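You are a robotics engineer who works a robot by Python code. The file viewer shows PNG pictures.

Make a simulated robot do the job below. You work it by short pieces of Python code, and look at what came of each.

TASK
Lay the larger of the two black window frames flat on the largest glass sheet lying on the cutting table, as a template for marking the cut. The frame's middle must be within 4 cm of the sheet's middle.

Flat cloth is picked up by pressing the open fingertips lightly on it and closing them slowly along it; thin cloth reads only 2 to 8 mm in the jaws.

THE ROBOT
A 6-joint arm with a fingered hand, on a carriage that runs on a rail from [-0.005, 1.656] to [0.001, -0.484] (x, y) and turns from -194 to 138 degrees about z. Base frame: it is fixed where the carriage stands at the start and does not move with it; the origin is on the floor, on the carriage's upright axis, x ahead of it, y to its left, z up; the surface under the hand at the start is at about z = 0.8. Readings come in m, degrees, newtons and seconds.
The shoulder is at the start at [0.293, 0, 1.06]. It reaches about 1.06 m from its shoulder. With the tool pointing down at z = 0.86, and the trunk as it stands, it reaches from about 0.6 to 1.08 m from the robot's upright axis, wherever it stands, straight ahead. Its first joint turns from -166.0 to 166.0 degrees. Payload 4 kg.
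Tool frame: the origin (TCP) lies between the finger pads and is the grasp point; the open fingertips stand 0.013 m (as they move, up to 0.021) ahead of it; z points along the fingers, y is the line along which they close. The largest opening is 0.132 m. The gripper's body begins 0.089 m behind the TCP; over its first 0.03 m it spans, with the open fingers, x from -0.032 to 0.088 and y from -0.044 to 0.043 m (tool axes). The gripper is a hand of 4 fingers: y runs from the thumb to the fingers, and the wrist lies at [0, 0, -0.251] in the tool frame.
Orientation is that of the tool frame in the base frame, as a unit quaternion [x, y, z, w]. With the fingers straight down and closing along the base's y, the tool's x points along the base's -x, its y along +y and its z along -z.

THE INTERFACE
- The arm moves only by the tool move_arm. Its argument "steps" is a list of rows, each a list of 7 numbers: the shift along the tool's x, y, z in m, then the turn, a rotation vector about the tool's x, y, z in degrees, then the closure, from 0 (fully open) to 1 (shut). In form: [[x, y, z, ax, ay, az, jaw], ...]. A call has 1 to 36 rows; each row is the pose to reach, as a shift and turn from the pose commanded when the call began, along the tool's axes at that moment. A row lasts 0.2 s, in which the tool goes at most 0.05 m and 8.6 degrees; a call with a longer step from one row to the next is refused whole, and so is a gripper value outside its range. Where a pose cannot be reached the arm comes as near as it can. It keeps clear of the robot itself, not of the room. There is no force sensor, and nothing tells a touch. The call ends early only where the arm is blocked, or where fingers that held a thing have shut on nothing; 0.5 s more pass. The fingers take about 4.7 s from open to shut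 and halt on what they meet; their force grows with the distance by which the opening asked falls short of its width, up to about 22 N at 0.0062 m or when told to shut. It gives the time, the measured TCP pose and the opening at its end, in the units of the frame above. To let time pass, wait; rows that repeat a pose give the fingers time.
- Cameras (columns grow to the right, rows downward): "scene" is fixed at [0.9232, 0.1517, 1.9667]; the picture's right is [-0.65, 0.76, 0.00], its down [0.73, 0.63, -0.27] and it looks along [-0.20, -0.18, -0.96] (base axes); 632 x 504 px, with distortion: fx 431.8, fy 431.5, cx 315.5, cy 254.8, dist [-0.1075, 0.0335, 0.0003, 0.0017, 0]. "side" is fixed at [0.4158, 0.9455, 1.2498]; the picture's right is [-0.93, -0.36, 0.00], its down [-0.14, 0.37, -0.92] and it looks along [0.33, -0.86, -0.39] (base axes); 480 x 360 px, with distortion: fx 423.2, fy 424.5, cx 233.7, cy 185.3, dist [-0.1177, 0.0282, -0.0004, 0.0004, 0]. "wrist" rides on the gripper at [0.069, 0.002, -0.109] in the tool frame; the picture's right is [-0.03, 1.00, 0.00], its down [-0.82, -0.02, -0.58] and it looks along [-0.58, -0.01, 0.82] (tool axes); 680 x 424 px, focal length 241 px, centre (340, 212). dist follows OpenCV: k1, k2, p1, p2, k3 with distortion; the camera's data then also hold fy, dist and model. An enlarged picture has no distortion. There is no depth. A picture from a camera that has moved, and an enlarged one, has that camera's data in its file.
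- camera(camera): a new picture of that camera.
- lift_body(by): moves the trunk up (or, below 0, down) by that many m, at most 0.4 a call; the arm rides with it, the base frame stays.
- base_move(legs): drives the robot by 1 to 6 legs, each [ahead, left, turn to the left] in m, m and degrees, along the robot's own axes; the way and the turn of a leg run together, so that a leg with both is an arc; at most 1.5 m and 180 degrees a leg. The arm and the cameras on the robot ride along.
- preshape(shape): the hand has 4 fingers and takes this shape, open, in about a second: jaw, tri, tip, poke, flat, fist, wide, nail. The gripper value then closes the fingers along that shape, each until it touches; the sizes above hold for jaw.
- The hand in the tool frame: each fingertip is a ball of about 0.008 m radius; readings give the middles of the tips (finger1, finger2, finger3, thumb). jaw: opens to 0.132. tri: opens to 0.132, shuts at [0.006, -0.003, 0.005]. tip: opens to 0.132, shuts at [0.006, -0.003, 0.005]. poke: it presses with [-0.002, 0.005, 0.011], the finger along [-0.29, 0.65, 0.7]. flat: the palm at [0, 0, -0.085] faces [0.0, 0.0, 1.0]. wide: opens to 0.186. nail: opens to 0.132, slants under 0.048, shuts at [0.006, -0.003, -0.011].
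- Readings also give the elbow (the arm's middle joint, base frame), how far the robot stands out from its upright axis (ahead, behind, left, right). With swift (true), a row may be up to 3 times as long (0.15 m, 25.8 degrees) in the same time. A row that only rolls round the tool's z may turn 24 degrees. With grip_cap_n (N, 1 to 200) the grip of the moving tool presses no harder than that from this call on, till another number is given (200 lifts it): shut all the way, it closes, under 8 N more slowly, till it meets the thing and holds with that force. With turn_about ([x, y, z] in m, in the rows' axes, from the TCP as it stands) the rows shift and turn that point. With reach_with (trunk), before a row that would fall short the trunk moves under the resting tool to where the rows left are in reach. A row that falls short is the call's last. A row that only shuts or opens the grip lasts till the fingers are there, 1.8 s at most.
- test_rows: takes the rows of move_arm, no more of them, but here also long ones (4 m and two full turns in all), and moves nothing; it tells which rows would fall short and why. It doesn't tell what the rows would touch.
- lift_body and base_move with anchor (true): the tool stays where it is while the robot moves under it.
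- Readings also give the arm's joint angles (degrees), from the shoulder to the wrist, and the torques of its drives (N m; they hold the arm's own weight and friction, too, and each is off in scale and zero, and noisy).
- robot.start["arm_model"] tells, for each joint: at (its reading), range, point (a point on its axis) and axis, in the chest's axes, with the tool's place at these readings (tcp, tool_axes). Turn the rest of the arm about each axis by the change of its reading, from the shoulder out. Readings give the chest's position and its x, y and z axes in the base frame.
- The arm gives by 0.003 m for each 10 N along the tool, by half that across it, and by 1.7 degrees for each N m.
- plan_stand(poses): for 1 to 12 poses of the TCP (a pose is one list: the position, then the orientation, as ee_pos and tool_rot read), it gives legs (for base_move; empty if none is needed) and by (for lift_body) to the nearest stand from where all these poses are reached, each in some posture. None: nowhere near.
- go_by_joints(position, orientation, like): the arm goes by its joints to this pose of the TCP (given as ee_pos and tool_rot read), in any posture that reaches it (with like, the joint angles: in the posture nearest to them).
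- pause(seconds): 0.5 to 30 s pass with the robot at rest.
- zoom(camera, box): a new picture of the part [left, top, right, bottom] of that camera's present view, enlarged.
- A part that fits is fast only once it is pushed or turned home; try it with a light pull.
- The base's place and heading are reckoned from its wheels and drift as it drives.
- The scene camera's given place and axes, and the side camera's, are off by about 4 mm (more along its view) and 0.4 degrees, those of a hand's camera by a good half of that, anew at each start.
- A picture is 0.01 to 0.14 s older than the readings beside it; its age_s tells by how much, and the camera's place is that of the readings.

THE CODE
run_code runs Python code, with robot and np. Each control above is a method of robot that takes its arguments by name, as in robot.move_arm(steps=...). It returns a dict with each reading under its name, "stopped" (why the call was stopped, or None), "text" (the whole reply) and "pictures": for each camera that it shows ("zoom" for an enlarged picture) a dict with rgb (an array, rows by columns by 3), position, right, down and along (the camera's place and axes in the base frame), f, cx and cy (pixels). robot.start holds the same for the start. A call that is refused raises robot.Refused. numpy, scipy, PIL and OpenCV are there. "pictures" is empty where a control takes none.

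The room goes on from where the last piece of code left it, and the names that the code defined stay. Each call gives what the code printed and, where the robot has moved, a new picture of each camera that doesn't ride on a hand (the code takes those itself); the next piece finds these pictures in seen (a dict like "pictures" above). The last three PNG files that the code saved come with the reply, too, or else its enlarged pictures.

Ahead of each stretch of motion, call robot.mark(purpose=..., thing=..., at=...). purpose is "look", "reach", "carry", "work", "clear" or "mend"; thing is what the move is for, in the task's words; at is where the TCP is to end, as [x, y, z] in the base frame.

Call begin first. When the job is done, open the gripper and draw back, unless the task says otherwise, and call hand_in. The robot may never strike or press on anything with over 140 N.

Request:
begin()

```text
The code runs in /workdir/runs/start0.
t: 0.0
ee_pos: [0.4826, -0.3946, 1.0932]
tool_rot: [0.0, 1.0, 0.0, 0.0]
opening: 0.1319
shape: jaw
fingertips: [[0.0179, 0.0745, 0.0053], [-0.0177, 0.0746, 0.0054], [-0.0182, -0.0732, 0.0044], [0.0183, -0.0741, 0.0054]]
joint angles: [64.4, 6.0, 0.0, 110.6, 0.0, 63.4, -154.4]
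joint torques: [0.15, -10.48, -0.05, -8.9, 0.06, -0.09, -0.07]
elbow: [0.331, -0.0776, 1.4772]
trunk travel left (down, up): [-0.375, 0.253]
robot x, y, heading: [-0.0012, 0.0011, -0.1]
stands out: [0.538, 0.3, 1.886, 0.714]
chest position: [0.2932, 0.0004, 1.0595]
chest axes: [[1.0, 0.0, 0.0], [0.0, 1.0, 0.0], [0.0, 0.0, 1.0]]
at 0 s; pictures: scene, side
```

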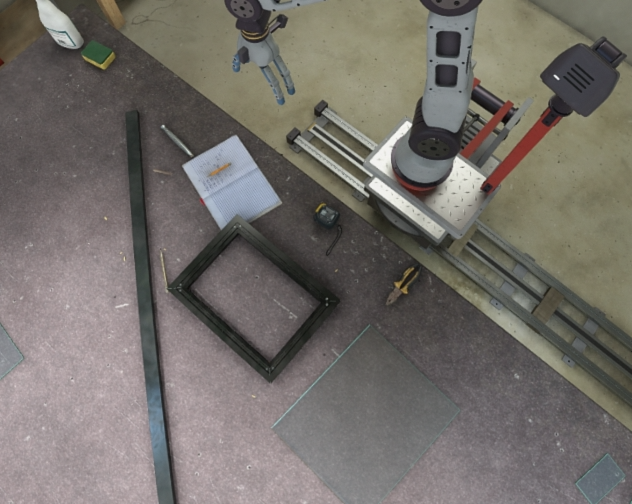

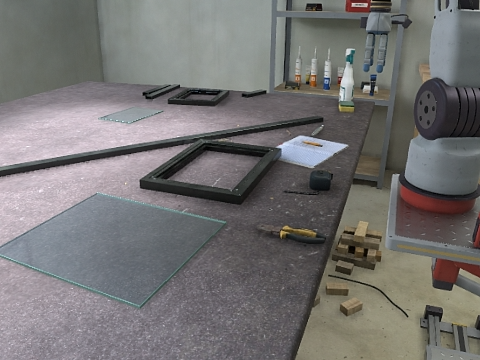

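```python
import cv2
from PIL import Image
print(robot.start.keys())
for k,v in robot.start.items():
    if k not in('pictures','text'): print(k,v)
for c,p in robot.start['pictures'].items():
    print(c,{k:v for k,v in p.items() if k!='rgb'})
P0=robot.start['pictures']
Image.fromarray(P0['scene']['rgb']).resize((1264,1008),Image.LANCZOS).save('scene.png')
Image.fromarray(P0['side']['rgb']).resize((1440,1080),Image.LANCZOS).save('side.png')
w=robot.camera(camera='wrist')
Image.fromarray(w['pictures']['wrist']['rgb']).resize((1360,848),Image.LANCZOS).save('wrist.png')
print({k:v for k,v in w['pictures']['wrist'].items() if k!='rgb'})
```

```text
dict_keys(['stopped', 'text', 't', 'ee_pos', 'tool_rot', 'opening', 'shape', 'fingertips', 'joint angles', 'joint torques', 'elbow', 'trunk travel left (down, up)', 'robot x, y, heading', 'stands out', 'chest position', 'chest axes', 'pictures', 'arm_model'])
stopped None
t 0.0
ee_pos [0.4826, -0.3946, 1.0932]
tool_rot [0.0, 1.0, 0.0, 0.0]
opening 0.1319
shape jaw
fingertips [[0.0179, 0.0745, 0.0053], [-0.0177, 0.0746, 0.0054], [-0.0182, -0.0732, 0.0044], [0.0183, -0.0741, 0.0054]]
joint angles [64.4, 6.0, 0.0, 110.6, 0.0, 63.4, -154.4]
joint torques [0.15, -10.48, -0.05, -8.9, 0.06, -0.09, -0.07]
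elbow [0.331, -0.0776, 1.4772]
trunk travel left (down, up) [-0.375, 0.253]
robot x, y, heading [-0.0012, 0.0011, -0.1]
stands out [0.538, 0.3, 1.886, 0.714]
chest position [0.2932, 0.0004, 1.0595]
chest axes [[1.0, 0.0, 0.0], [0.0, 1.0, 0.0], [0.0, 0.0, 1.0]]
arm_model {'at': [64.37, 5.99, 0.0, 110.6, 0.0, 63.41, -154.37], 'range': [[-164.0, 164.0], [-84.0, 118.0], [0.0, 0.0], [2.0, 147.0], [-164.0, 164.0], [-115.0, 115.0], [-172.0, 172.0]], 'point': [[0.0, 0.0, -0.1625], [0.0, 0.0, 0.0], [0.0057, -0.012, 0.1265], [0.0364, -0.0758, 0.4175], [0.0907, -0.189, 0.3995], [0.1896, -0.3951, 0.285], [0.1896, -0.3951, 0.215]], 'axis': [[0.0, 0.0, -1.0], [0.9016, 0.4326, 0.0], [0.0, 0.0, 0.0], [0.9016, 0.4326, 0.0], [0.3868, -0.8062, -0.4476], [0.9016, 0.4326, -0.0001], [-0.0001, 0.0, -1.0]], 'slides': [False, False, False, False, False, False, False], 'tcp': [0.1895, -0.3951, 0.0337], 'tool_axes': [[-1.0, 0.0, 0.0001], [0.0, 1.0, 0.0], [-0.0001, 0.0, -1.0]]}
scene {'position': array([0.9232, 0.1517, 1.9667]), 'right': array([-0.6535,  0.7569,  0.    ]), 'down': array([ 0.7287,  0.6291, -0.2705]), 'along': array([-0.2048, -0.1768, -0.9627]), 'f': 431.8, 'cx': 315.5, 'cy': 254.8, 'fy': 431.5, 'dist': array([-0.1075,  0.0335,  0.0003,  0.0017,  0.    ]), 'model': 'radial', 'age_s': 0.07}
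wrist {'position': array([ 0.4141, -0.3943,  1.2039]), 'right': array([0.0252, 0.9997, 0.0011]), 'down': array([ 0.8165, -0.0212,  0.5769]), 'along': array([ 0.5769, -0.0136, -0.8168]), 'f': 240.7, 'cx': 340.0, 'cy': 212.0, 'age_s': 0.041}
side {'position': array([0.4158, 0.9455, 1.2498]), 'right': array([-0.9328, -0.3604,  0.    ]), 'down': array([-0.1412,  0.3654, -0.9201]), 'along': array([ 0.3316, -0.8582, -0.3917]), 'f': 423.2, 'cx': 233.7, 'cy': 185.3, 'fy': 424.5, 'dist': array([-0.1177,  0.0282, -0.0004,  0.0004,  0.    ]), 'model': 'radial', 'age_s': 0.106}
{'position': array([ 0.4141, -0.3943,  1.2039]), 'right': array([0.0252, 0.9997, 0.0011]), 'down': array([ 0.8165, -0.0212,  0.5769]), 'along': array([ 0.5769, -0.0136, -0.8168]), 'f': 240.7, 'cx': 340.0, 'cy': 212.0, 'age_s': 0.041}
at 0 s; pictures: scene.png, side.png, wrist.png
```

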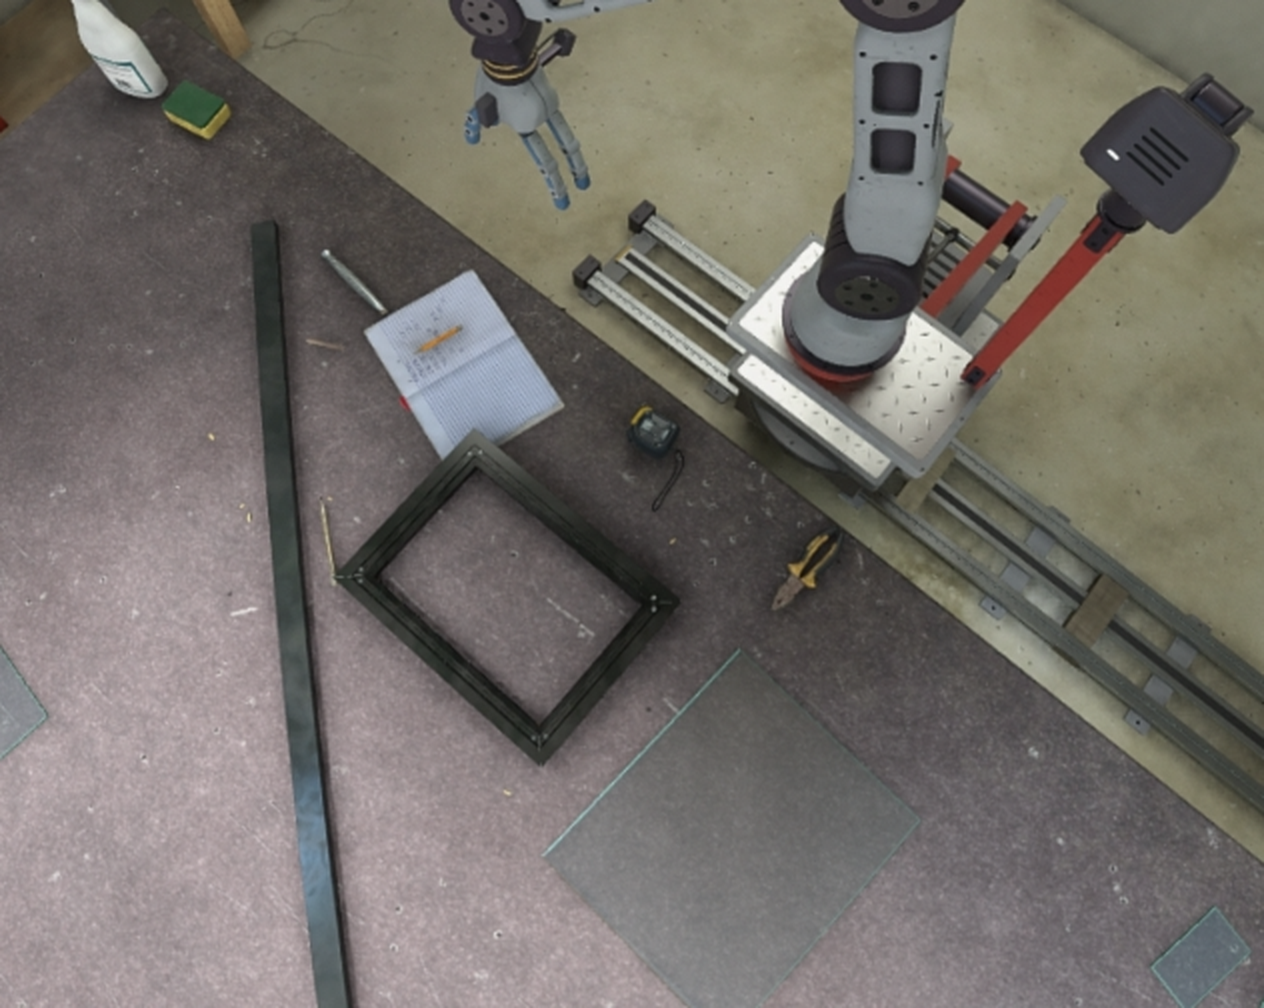

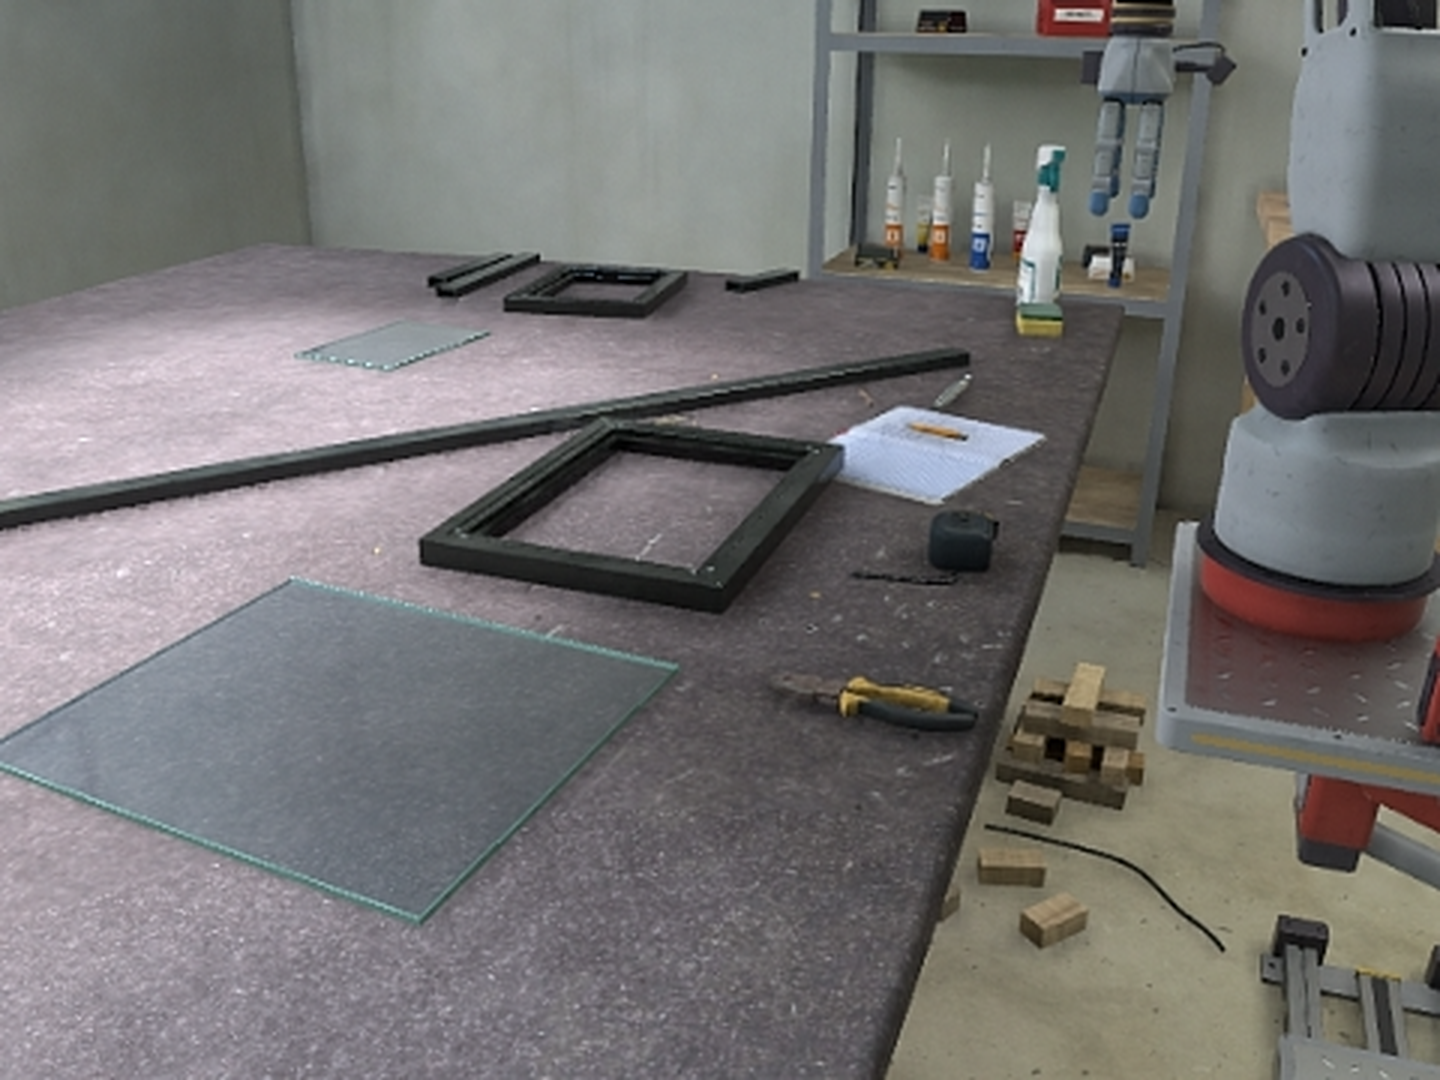

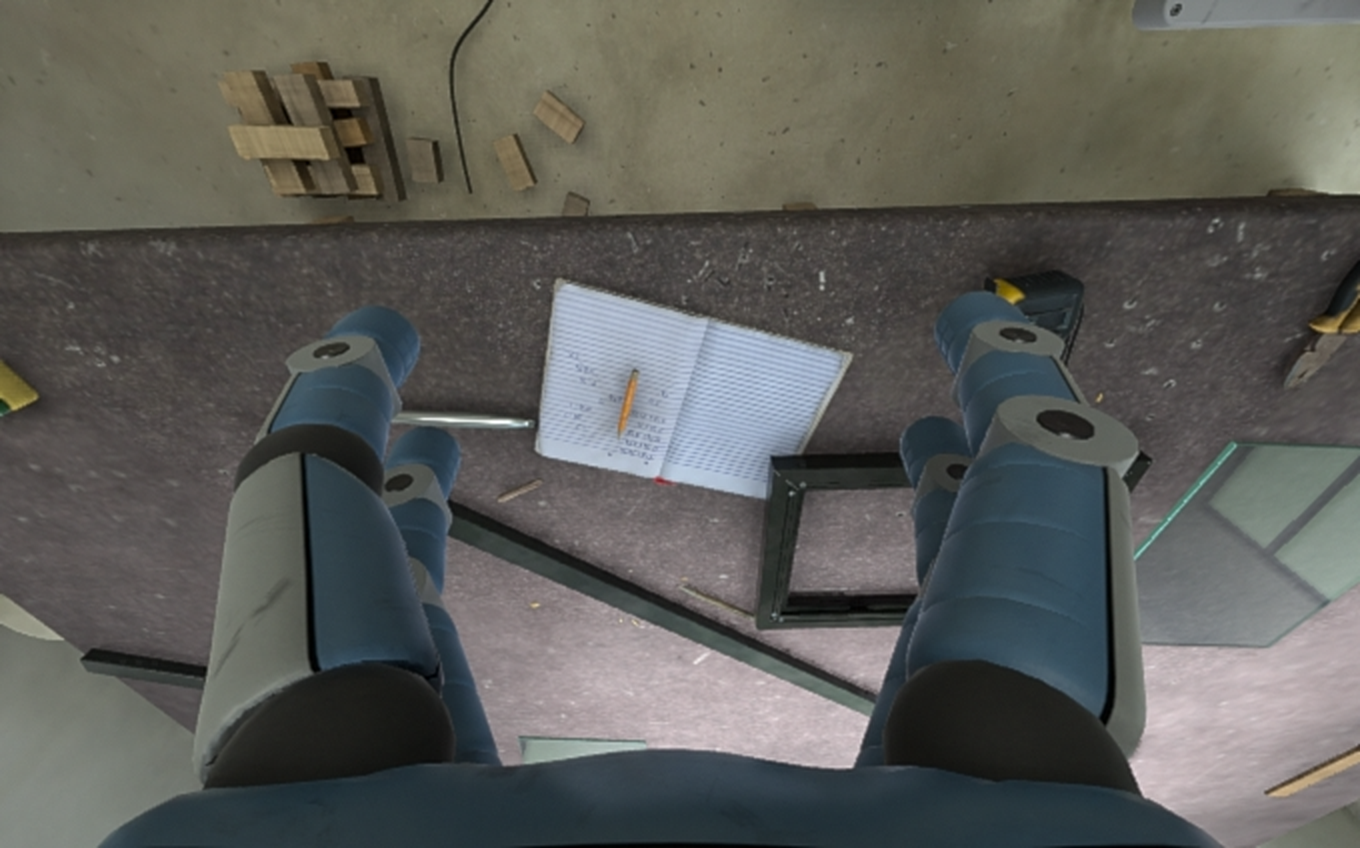

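```python
def ray(p,u,v):
    fx=p['f'];fy=p.get('fy',fx)
    if 'dist' in p and p['dist'] is not None:
        K=np.array([[fx,0,p['cx']],[0,fy,p['cy']],[0,0,1.]])
        x,y=cv2.undistortPointsIter(np.array([[[u,v]]],float),K,np.array(p['dist'],float),None,None,(3,100,1e-10))[0,0]
    else:
        x=(u-p['cx'])/fx;y=(v-p['cy'])/fy
    d=np.array(p['along'])+x*np.array(p['right'])+y*np.array(p['down'])
    return np.array(p['position']),d/np.linalg.norm(d)
def onz(p,u,v,z=0.8):
    o,d=ray(p,u,v); return o+d*(z-o[2])/d[2]
def proj(p,X):
    d=np.array(X,float)-p['position']
    x=d@p['right']/(d@p['along']);y=d@p['down']/(d@p['along'])
    if 'dist' in p:
        k1,k2,p1,p2,k3=p['dist'];r2=x*x+y*y
        s=1+k1*r2+k2*r2*r2+k3*r2**3
        x,y=x*s+2*p1*x*y+p2*(r2+2*x*x),y*s+p1*(r2+2*y*y)+2*p2*x*y
    return np.array([p['cx']+p['f']*x,p['cy']+p.get('fy',p['f'])*y])
def tri(obs):
    A=np.zeros((3,3));b=np.zeros(3);R=[]
    for p,u,v in obs:
        o,d=ray(p,u,v);M=np.eye(3)-np.outer(d,d);A+=M;b+=M@o;R.append((o,M))
    X=np.linalg.solve(A,b)
    return X,[np.linalg.norm(M@(X-o)) for o,M in R]
def zm(cam,box,name):
    r=robot.zoom(camera=cam,box=box);p=r['pictures']['zoom']
    Image.fromarray(p['rgb']).save(name+'.png')
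    print(name,p['rgb'].shape,{k:v for k,v in p.items() if k!='rgb'})
    return p
Z1=zm('scene',[155,200,355,390],'z1')
Z2=zm('scene',[260,310,475,504],'z2')
Z3=zm('side',[90,60,290,135],'z3')
```

```text
z1 (504, 632, 3) {'position': array([0.9232, 0.1517, 1.9667]), 'right': array([-0.6535,  0.7569,  0.    ]), 'down': array([ 0.7287,  0.6291, -0.2705]), 'along': array([-0.2048, -0.1768, -0.9627]), 'f': 1118.2, 'cx': 477.9, 'cy': 144.6, 'age_s': 0.07}
z2 (504, 632, 3) {'position': array([0.9232, 0.1517, 1.9667]), 'right': array([-0.6535,  0.7569,  0.    ]), 'down': array([ 0.7287,  0.6291, -0.2705]), 'along': array([-0.2048, -0.1768, -0.9627]), 'f': 1059.2, 'cx': 182.5, 'cy': -135.8, 'age_s': 0.07}
z3 (358, 480, 3) {'position': array([0.4158, 0.9455, 1.2498]), 'right': array([-0.9328, -0.3604,  0.    ]), 'down': array([-0.1412,  0.3654, -0.9201]), 'along': array([ 0.3316, -0.8582, -0.3917]), 'f': 994.7, 'cx': 346.0, 'cy': 388.6, 'age_s': 0.106}
at 0 s; pictures: z1.png, z2.png, z3.png
```

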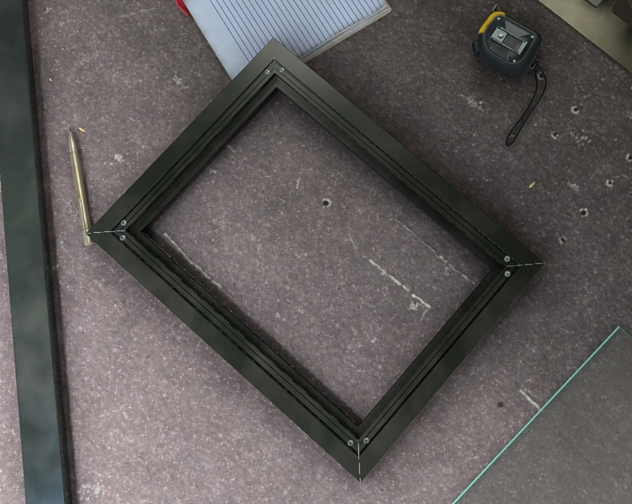

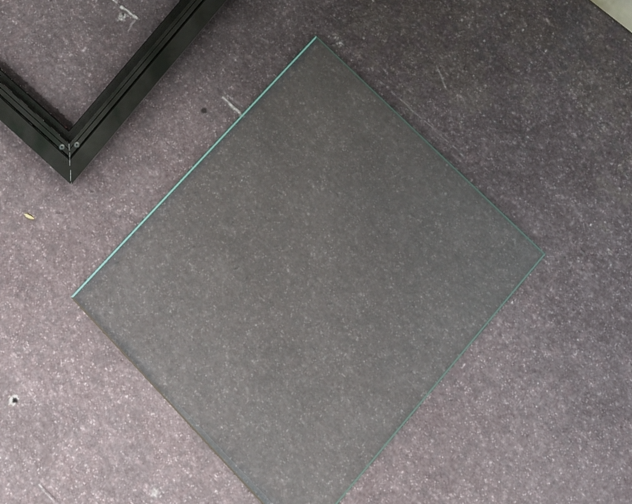

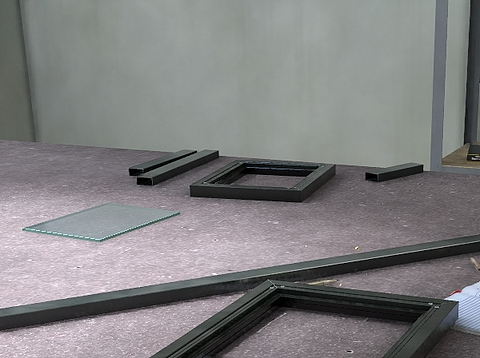

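```python
Z4=zm('side',[130,115,290,225],'z4')
Z5=zm('side',[160,70,240,125],'z5')
Z6=zm('side',[0,170,240,330],'z6')
for n in ['z4','z5','z6']:
    im=Image.open(n+'.png'); im.resize((im.width*3,im.height*3),Image.LANCZOS).save(n+'.png')
```

```text
z4 (358, 480, 3) {'position': array([0.4158, 0.9455, 1.2498]), 'right': array([-0.9328, -0.3604,  0.    ]), 'down': array([-0.1412,  0.3654, -0.9201]), 'along': array([ 0.3316, -0.8582, -0.3917]), 'f': 1258.2, 'cx': 311.6, 'cy': 224.9, 'age_s': 0.106}
z5 (358, 480, 3) {'position': array([0.4158, 0.9455, 1.2498]), 'right': array([-0.9328, -0.3604,  0.    ]), 'down': array([-0.1412,  0.3654, -0.9201]), 'along': array([ 0.3316, -0.8582, -0.3917]), 'f': 2508.3, 'cx': 442.5, 'cy': 702.5, 'age_s': 0.106}
z6 (358, 480, 3) {'position': array([0.4158, 0.9455, 1.2498]), 'right': array([-0.9328, -0.3604,  0.    ]), 'down': array([-0.1412,  0.3654, -0.9201]), 'along': array([ 0.3316, -0.8582, -0.3917]), 'f': 804.8, 'cx': 467.7, 'cy': 49.7, 'age_s': 0.106}
at 0 s; pictures: z4.png, z5.png, z6.png
```

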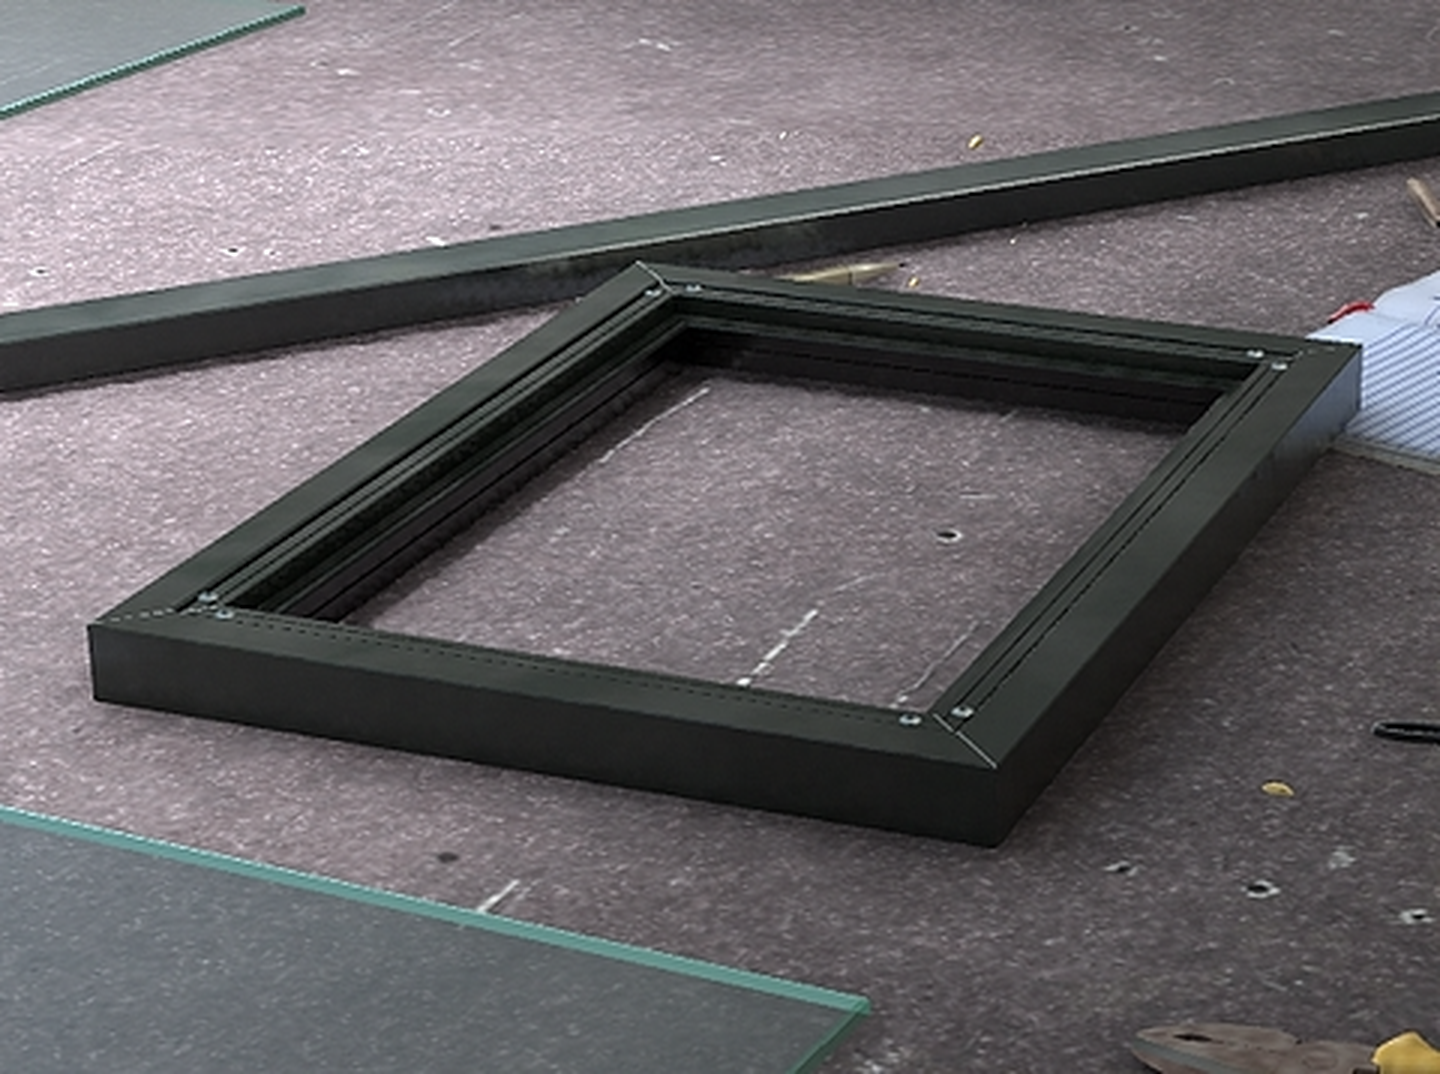

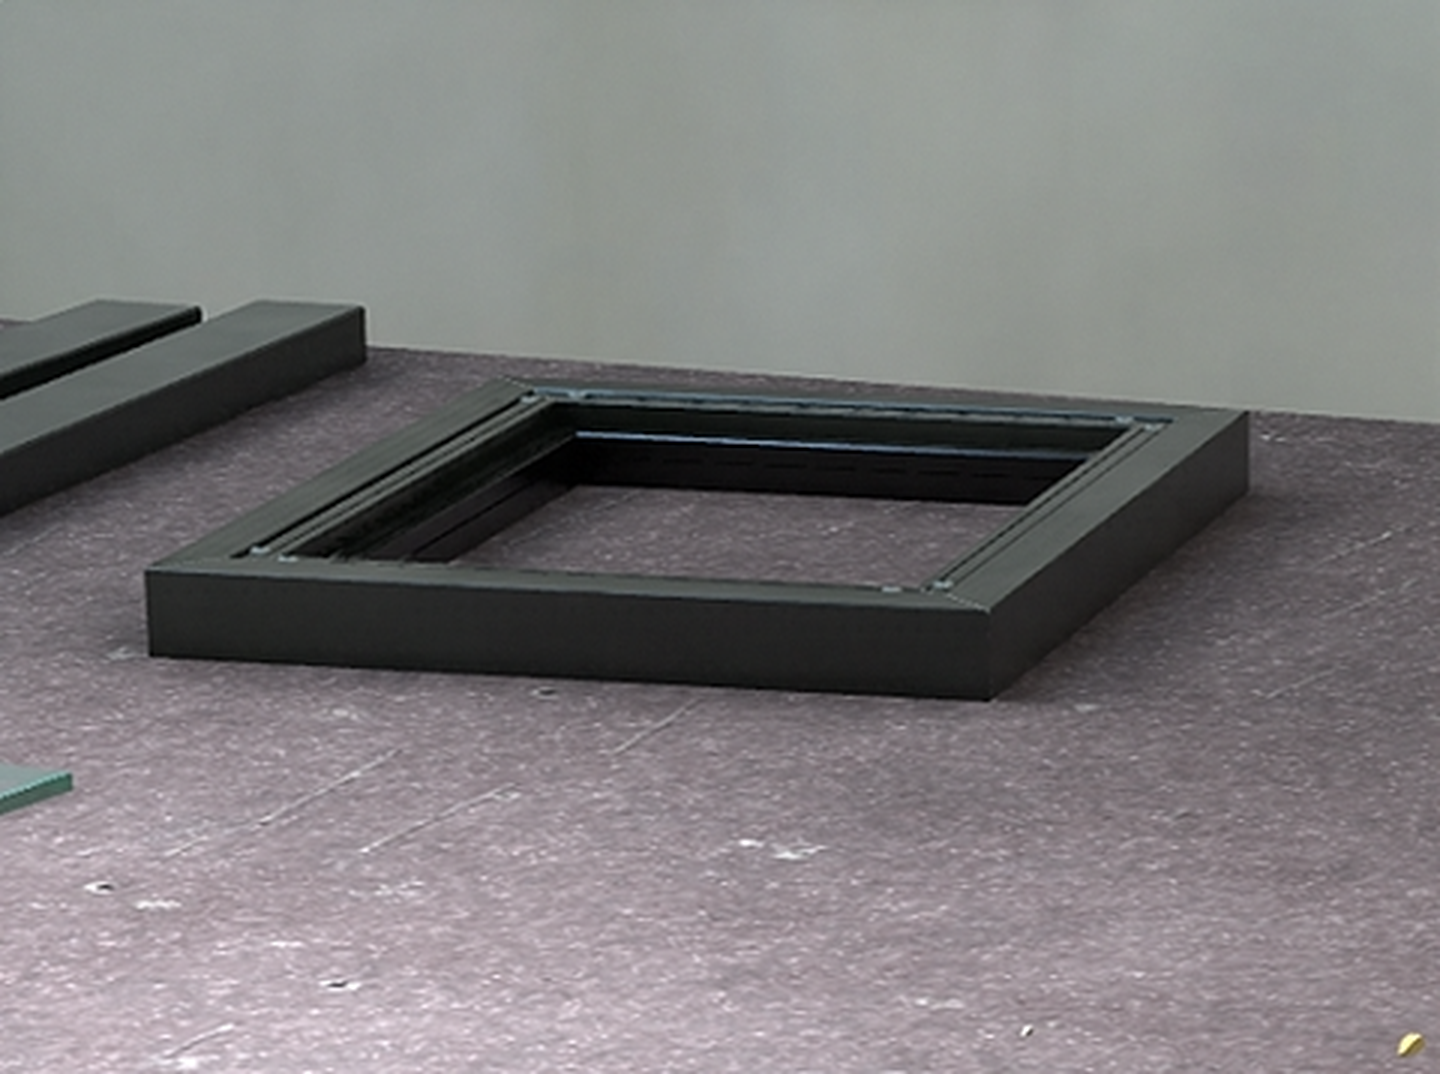

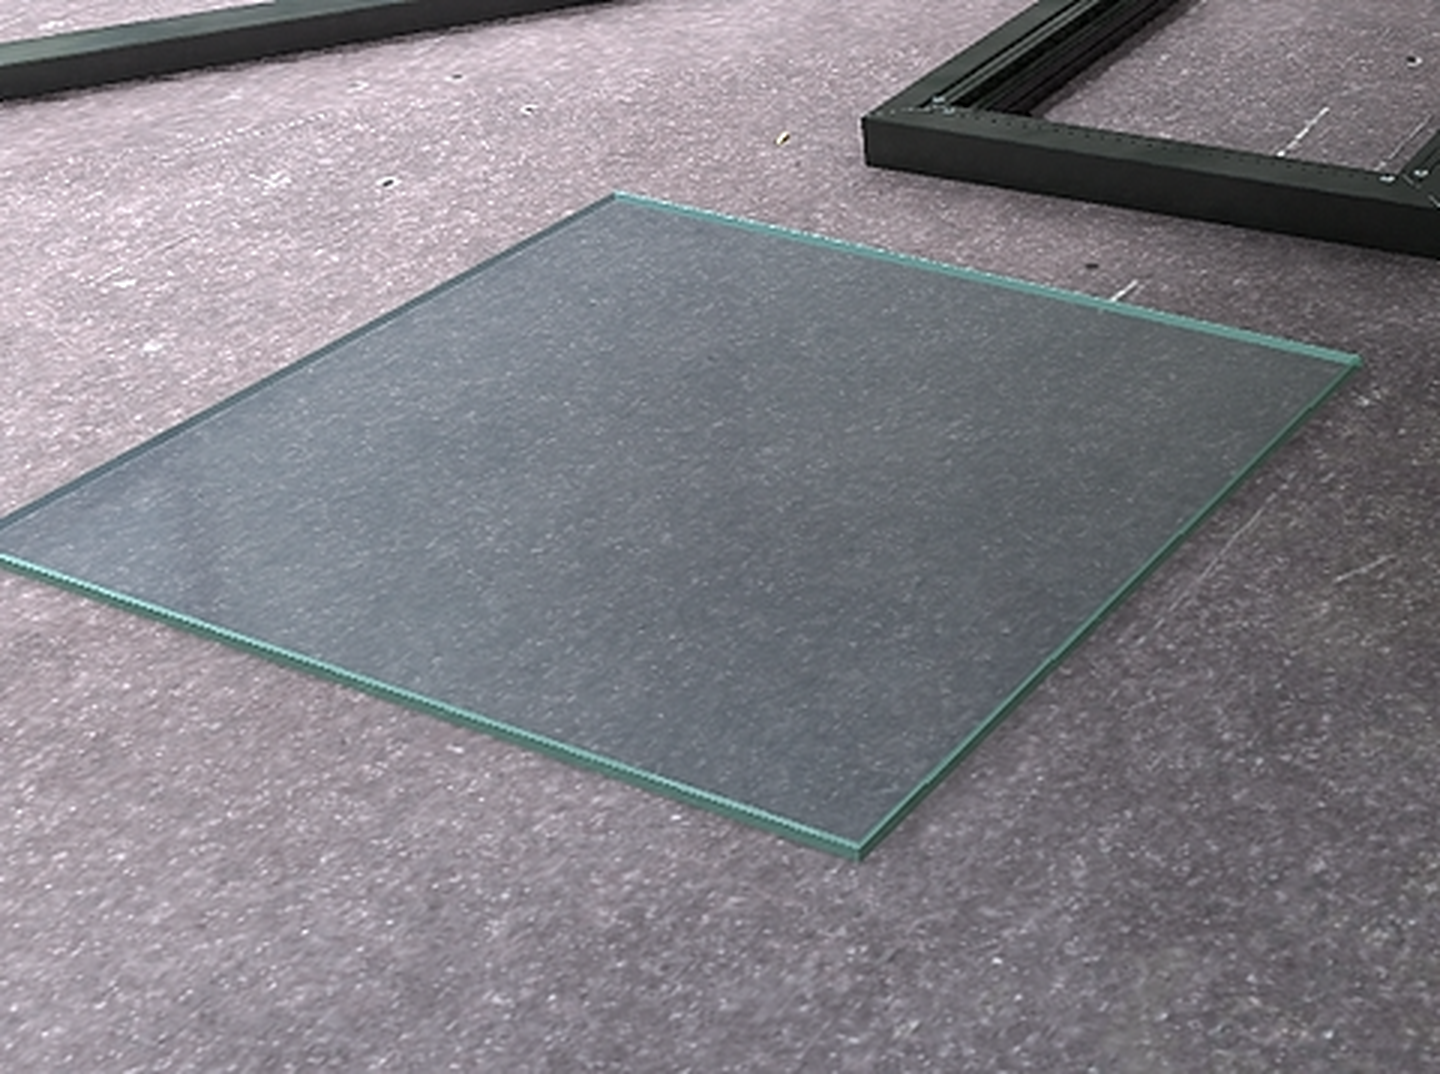

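```python
np.set_printoptions(precision=4,suppress=True)
s3=lambda u,v:((u+.5)/3-.5,(v+.5)/3-.5)
pairs={'A(near robot,+y)':((543,264),(997,768)),'B(far,+y)':((360,481),(89,626)),'C(far,-y)':((87,233),(640,262)),'D(near,-y)':((274,38),(1361,344))}
F={}
for k,(a,b) in pairs.items():
    X,e=tri([(Z1,*a),(Z4,*s3(*b))]);F[k[0]]=X;print(k,X,e)
print('AB',np.linalg.norm(F['A']-F['B']),'BC',np.linalg.norm(F['C']-F['B']),'CD',np.linalg.norm(F['C']-F['D']),'DA',np.linalg.norm(F['A']-F['D']))
print('table marks')
for a,b in [((326,203),(948,536)),((532,185),(1277,789)),((500,404),(448,857)),((584,212),(1257,889)),((563,240),(1121,868))]:
    print(tri([(Z1,*a),(Z4,*s3(*b))]))
print('glass')
for a,b in [((317,37),(1361,357)),((545,255),(860,848)),((72,297),(616,194))]:
    print(tri([(Z2,*a),(Z6,*s3(*b))]))
print('far frame')
for b in [(148,656),(990,700),(1248,488)]: print(onz(Z5,*s3(*b),0.8))
print('mid glass')
for b in [(23,230),(100,240),(180,213),(110,203)]: print(onz(Z3,*b,0.8))
Z7=zm('scene',[190,175,295,260],'z7')
Z8=zm('side',[250,125,330,185],'z8')
Z9=zm('wrist',[340,190,460,270],'z9')
for n in ['z7','z8','z9']:
    im=Image.open(n+'.png'); im.resize((im.width*2,im.height*2),Image.LANCZOS).save(n+'.png')
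```

```text
A(near robot,+y) [0.7339 0.0765 0.8289] [np.float64(4.3975756339171555e-05), np.float64(4.3975756339130104e-05)]
B(far,+y) [1.0152 0.0792 0.8297] [np.float64(0.001459023675001174), np.float64(0.0014590236750010065)]
C(far,-y) [ 1.0168 -0.2992  0.8337] [np.float64(8.870861037652342e-05), np.float64(8.870861037681346e-05)]
D(near,-y) [ 0.7357 -0.3016  0.8334] [np.float64(0.00014831116347032577), np.float64(0.0001483111634703616)]
AB 0.28129975015266684 BC 0.37838308261726283 CD 0.28111002799710777 DA 0.3780927503938416
table marks
(array([ 0.8309, -0.1416,  0.8046]), [np.float64(0.0005595693509810467), np.float64(0.0005595693509811178)])
(array([0.673 , 0.0117, 0.8051]), [np.float64(0.0007727408851563818), np.float64(0.0007727408851564232)])
(array([0.8692, 0.1344, 0.805 ]), [np.float64(0.0013331144638489517), np.float64(0.0013331144638487518)])
(array([0.6599, 0.0726, 0.8043]), [np.float64(0.0014234690368302768), np.float64(0.0014234690368302482)])
(array([0.6976, 0.0749, 0.8049]), [np.float64(0.0011585194864219266), np.float64(0.001158519486421871)])
glass
(array([0.7298, 0.1773, 0.8095]), [np.float64(0.000753610496673682), np.float64(0.0007536104966736914)])
(array([0.7504, 0.4949, 0.8091]), [np.float64(0.0013097240678739926), np.float64(0.0013097240678738807)])
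(array([1.0978, 0.1538, 0.8094]), [np.float64(0.001081729314953442), np.float64(0.0010817293149531523)])
far frame
[ 1.4772 -0.8869  0.8   ]
[ 1.2355 -0.9203  0.8   ]
[ 1.2803 -1.2228  0.8   ]
mid glass
[ 1.622  -0.5222  0.8   ]
[ 1.4479 -0.5117  0.8   ]
[ 1.4207 -0.7467  0.8   ]
[ 1.6    -0.7735  0.8   ]
z7 (504, 632, 3) {'position': array([0.9232, 0.1517, 1.9667]), 'right': array([-0.6535,  0.7569,  0.    ]), 'down': array([ 0.7287,  0.6291, -0.2705]), 'along': array([-0.2048, -0.1768, -0.9627]), 'f': 2527.4, 'cx': 748.4, 'cy': 473.7, 'age_s': 0.07}
z8 (358, 480, 3) {'position': array([0.4158, 0.9455, 1.2498]), 'right': array([-0.9328, -0.3604,  0.    ]), 'down': array([-0.1412,  0.3654, -0.9201]), 'along': array([ 0.3316, -0.8582, -0.3917]), 'f': 2513.8, 'cx': -96.9, 'cy': 359.7, 'age_s': 0.106}
z9 (424, 680, 3) {'position': array([ 0.4141, -0.3943,  1.2039]), 'right': array([0.0252, 0.9997, 0.0011]), 'down': array([ 0.8165, -0.0212,  0.5769]), 'along': array([ 0.5769, -0.0136, -0.8168]), 'f': 1275.5, 'cx': 22.0, 'cy': 116.6, 'age_s': 0.041}
at 0 s; pictures: z7.png, z8.png, z9.png
```

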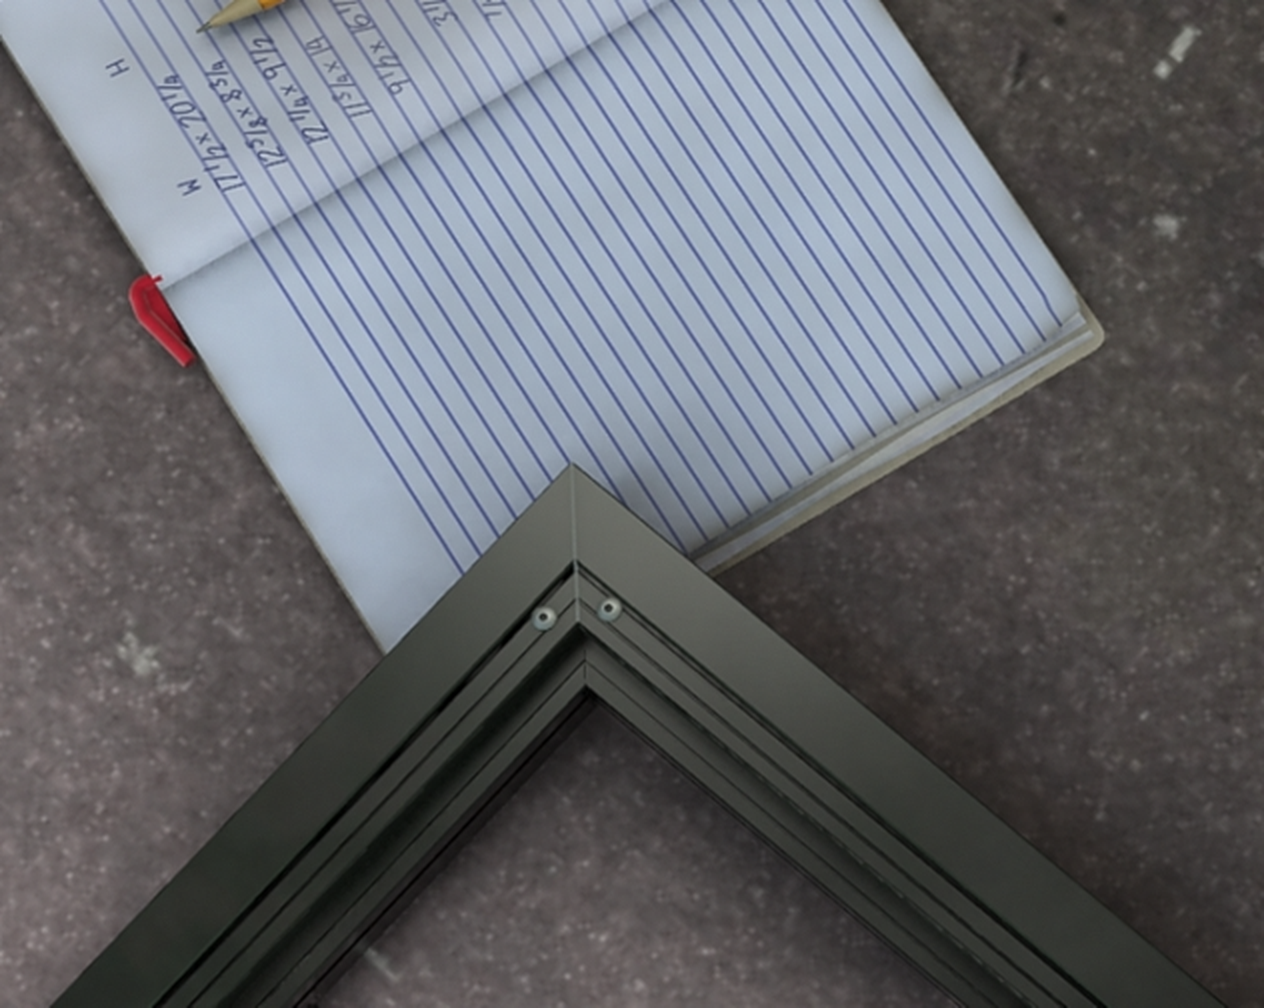

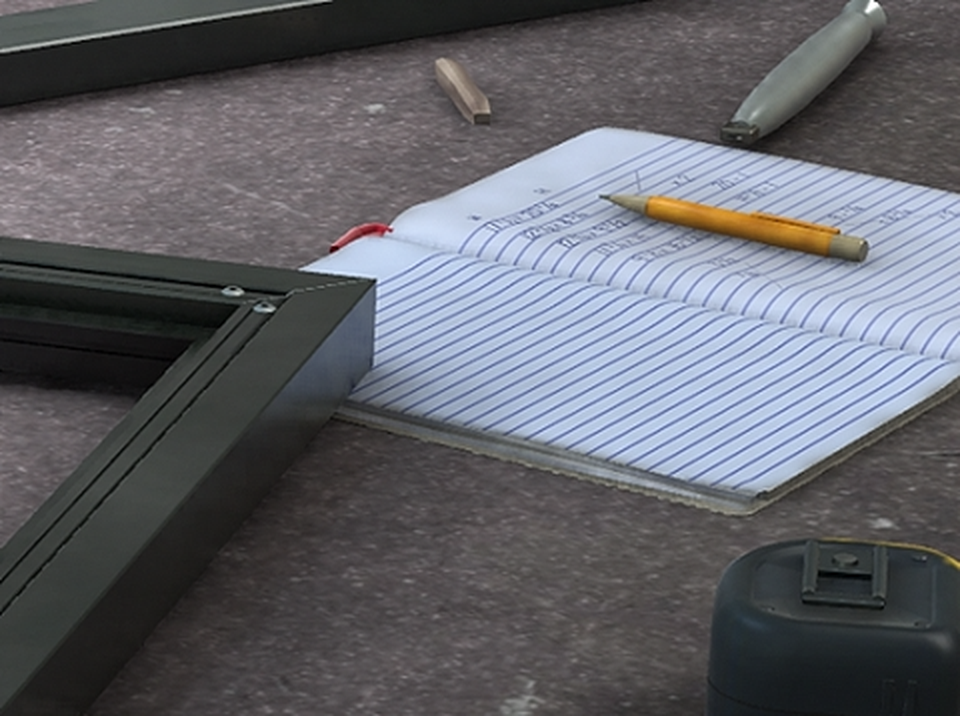

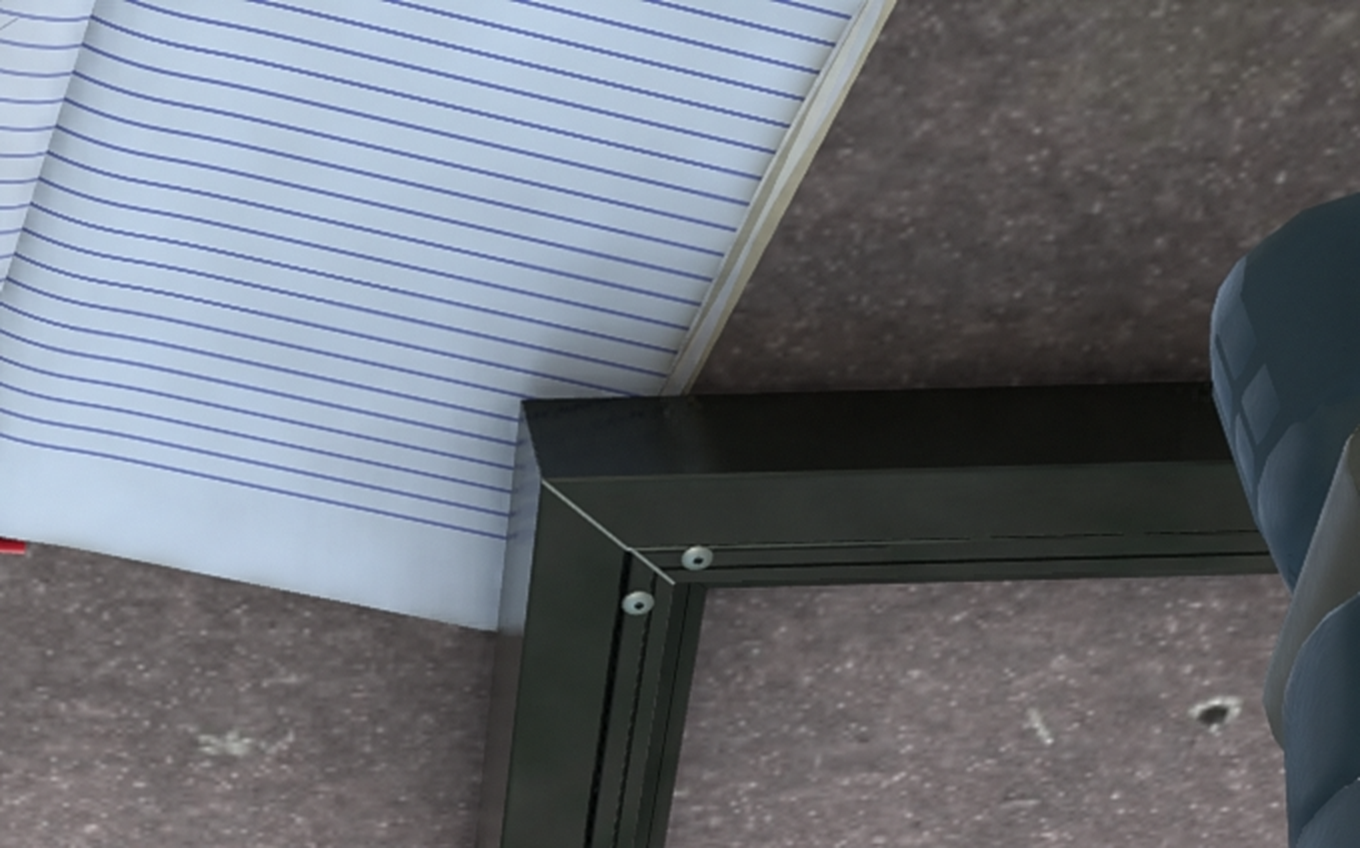

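```python
def ortho(p,z=0.805,xr=(0.3,2.5),yr=(-1.5,2.0),s=300):
    xs=np.arange(xr[0],xr[1],1/s);ys=np.arange(yr[0],yr[1],1/s)
    Y,X=np.meshgrid(ys,xs)
    d=np.stack([X,Y,np.full_like(X,z)],-1)-p['position']
    a=d@p['along'];x=d@p['right']/a;y=d@p['down']/a
    bad=(a<0.01)
    if 'dist' in p:
        k1,k2,p1,p2,k3=p['dist'];r2=x*x+y*y;bad|=r2>1.5
        sc=1+k1*r2+k2*r2*r2
        x,y=x*sc+2*p1*x*y+p2*(r2+2*x*x),y*sc+p1*(r2+2*y*y)+2*p2*x*y
    u=p['cx']+p['f']*x;v=p['cy']+p.get('fy',p['f'])*y
    u[bad]=-10
    return cv2.remap(p['rgb'],u.astype('f4'),v.astype('f4'),cv2.INTER_LINEAR)
def grid(im,xr=(0.3,2.5),yr=(-1.5,2.0),s=300,st=0.5):
    im=im.copy()
    for x in np.arange(np.ceil(xr[0]/st)*st,xr[1],st):
        r=int((x-xr[0])*s);cv2.line(im,(0,r),(im.shape[1],r),(255,255,0),1);cv2.putText(im,'x%.2f'%x,(2,r-2),0,0.4,(255,255,0))
    for y in np.arange(np.ceil(yr[0]/st)*st,yr[1],st):
        c=int((y-yr[0])*s);cv2.line(im,(c,0),(c,im.shape[0]),(255,255,0),1);cv2.putText(im,'y%.2f'%y,(c+2,10),0,0.4,(255,255,0))
    return im
for c in ['scene','side','wrist']:
    Image.fromarray(grid(ortho(P0[c]))).save('o_'+c+'.png')
```

```text
at 0 s; pictures: o_scene.png, o_side.png, o_wrist.png
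```

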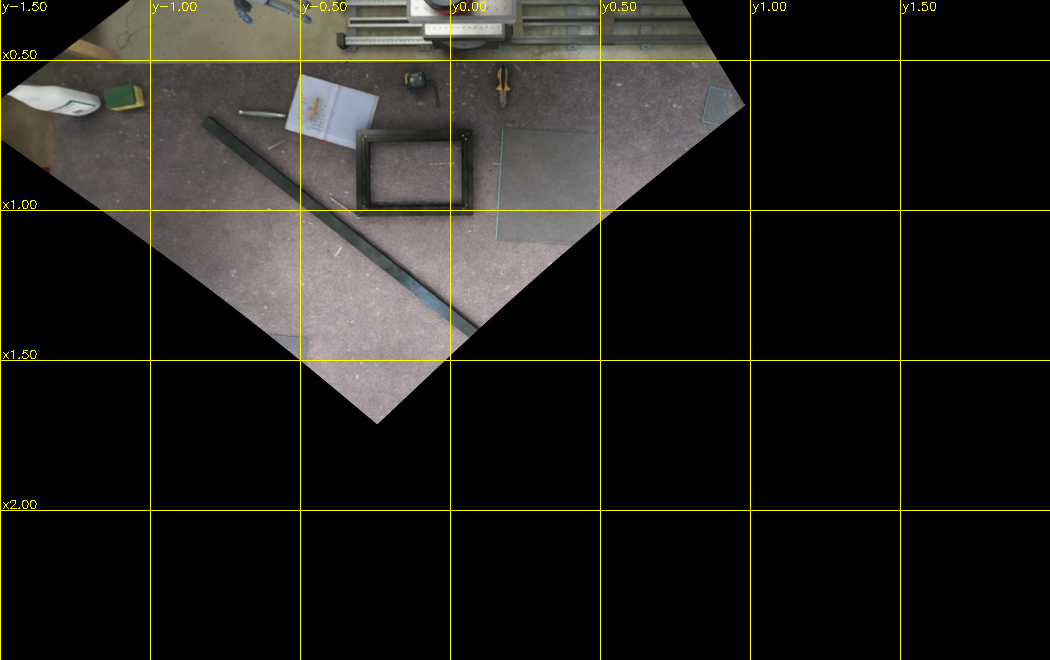

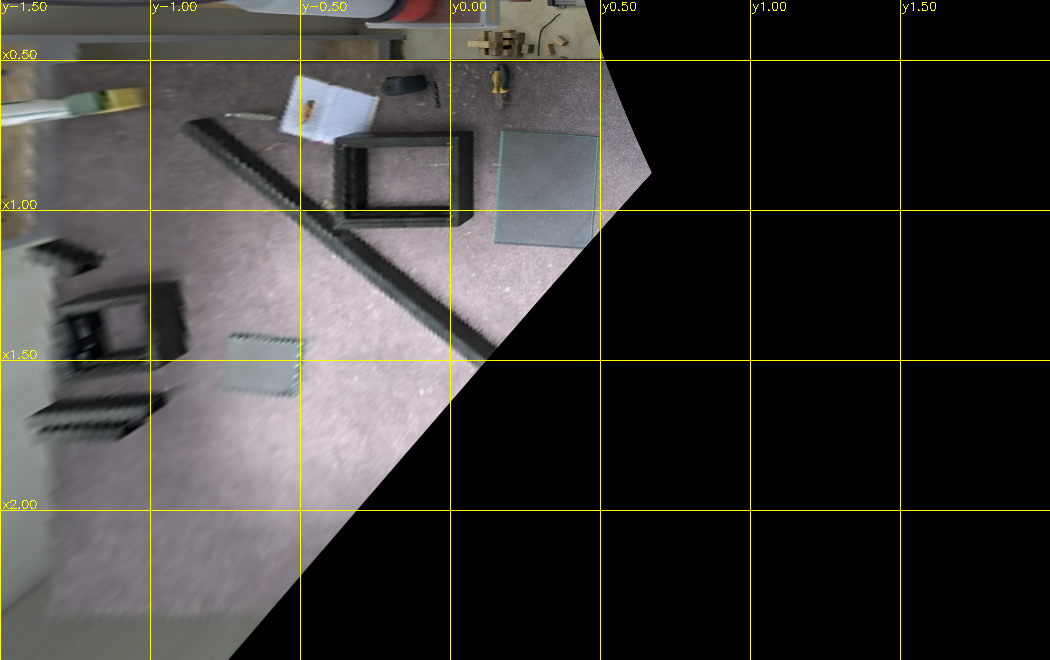

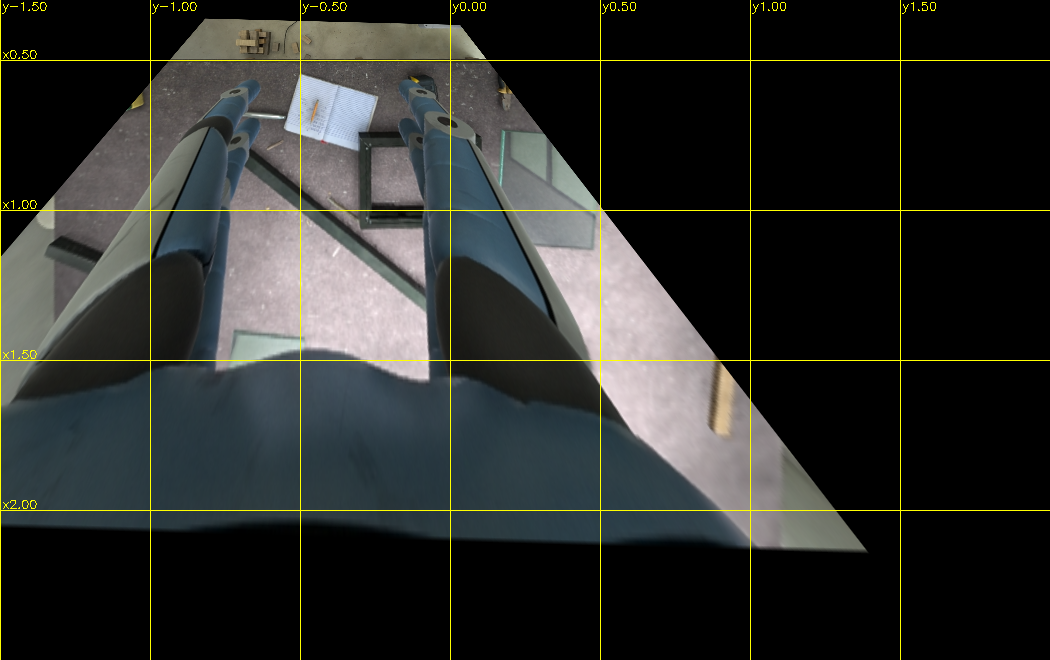

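```python
print(proj(P0['scene'],[0.755,-0.112,0.83]))
Za=zm('scene',[255,228,325,288],'za')
Zb=zm('side',[175,132,235,177],'zb')
Zc=zm('wrist',[370,275,460,325],'zc')
for n in ['za','zb','zc']:
    a=np.array(Image.open(n+'.png')).astype(float)/255
    im=Image.fromarray((np.clip(a*1.6,0,1)**0.55*255).astype('u1')); im.resize((im.width*2,im.height*2),Image.LANCZOS).save(n+'.png')
```

```text
[282.5897 261.7757]
za (504, 632, 3) {'position': array([0.9232, 0.1517, 1.9667]), 'right': array([-0.6535,  0.7569,  0.    ]), 'down': array([ 0.7287,  0.6291, -0.2705]), 'along': array([-0.2048, -0.1768, -0.9627]), 'f': 3616.9, 'cx': 530.3, 'cy': 225.4, 'age_s': 0.07}
zb (358, 480, 3) {'position': array([0.4158, 0.9455, 1.2498]), 'right': array([-0.9328, -0.3604,  0.    ]), 'down': array([-0.1412,  0.3654, -0.9201]), 'along': array([ 0.3316, -0.8582, -0.3917]), 'f': 3360.3, 'cx': 468.9, 'cy': 423.7, 'age_s': 0.106}
zc (424, 680, 3) {'position': array([ 0.4141, -0.3943,  1.2039]), 'right': array([0.0252, 0.9997, 0.0011]), 'down': array([ 0.8165, -0.0212,  0.5769]), 'along': array([ 0.5769, -0.0136, -0.8168]), 'f': 1818.4, 'cx': -226.7, 'cy': -452.9, 'age_s': 0.041}
at 0 s; pictures: za.png, zb.png, zc.png
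```

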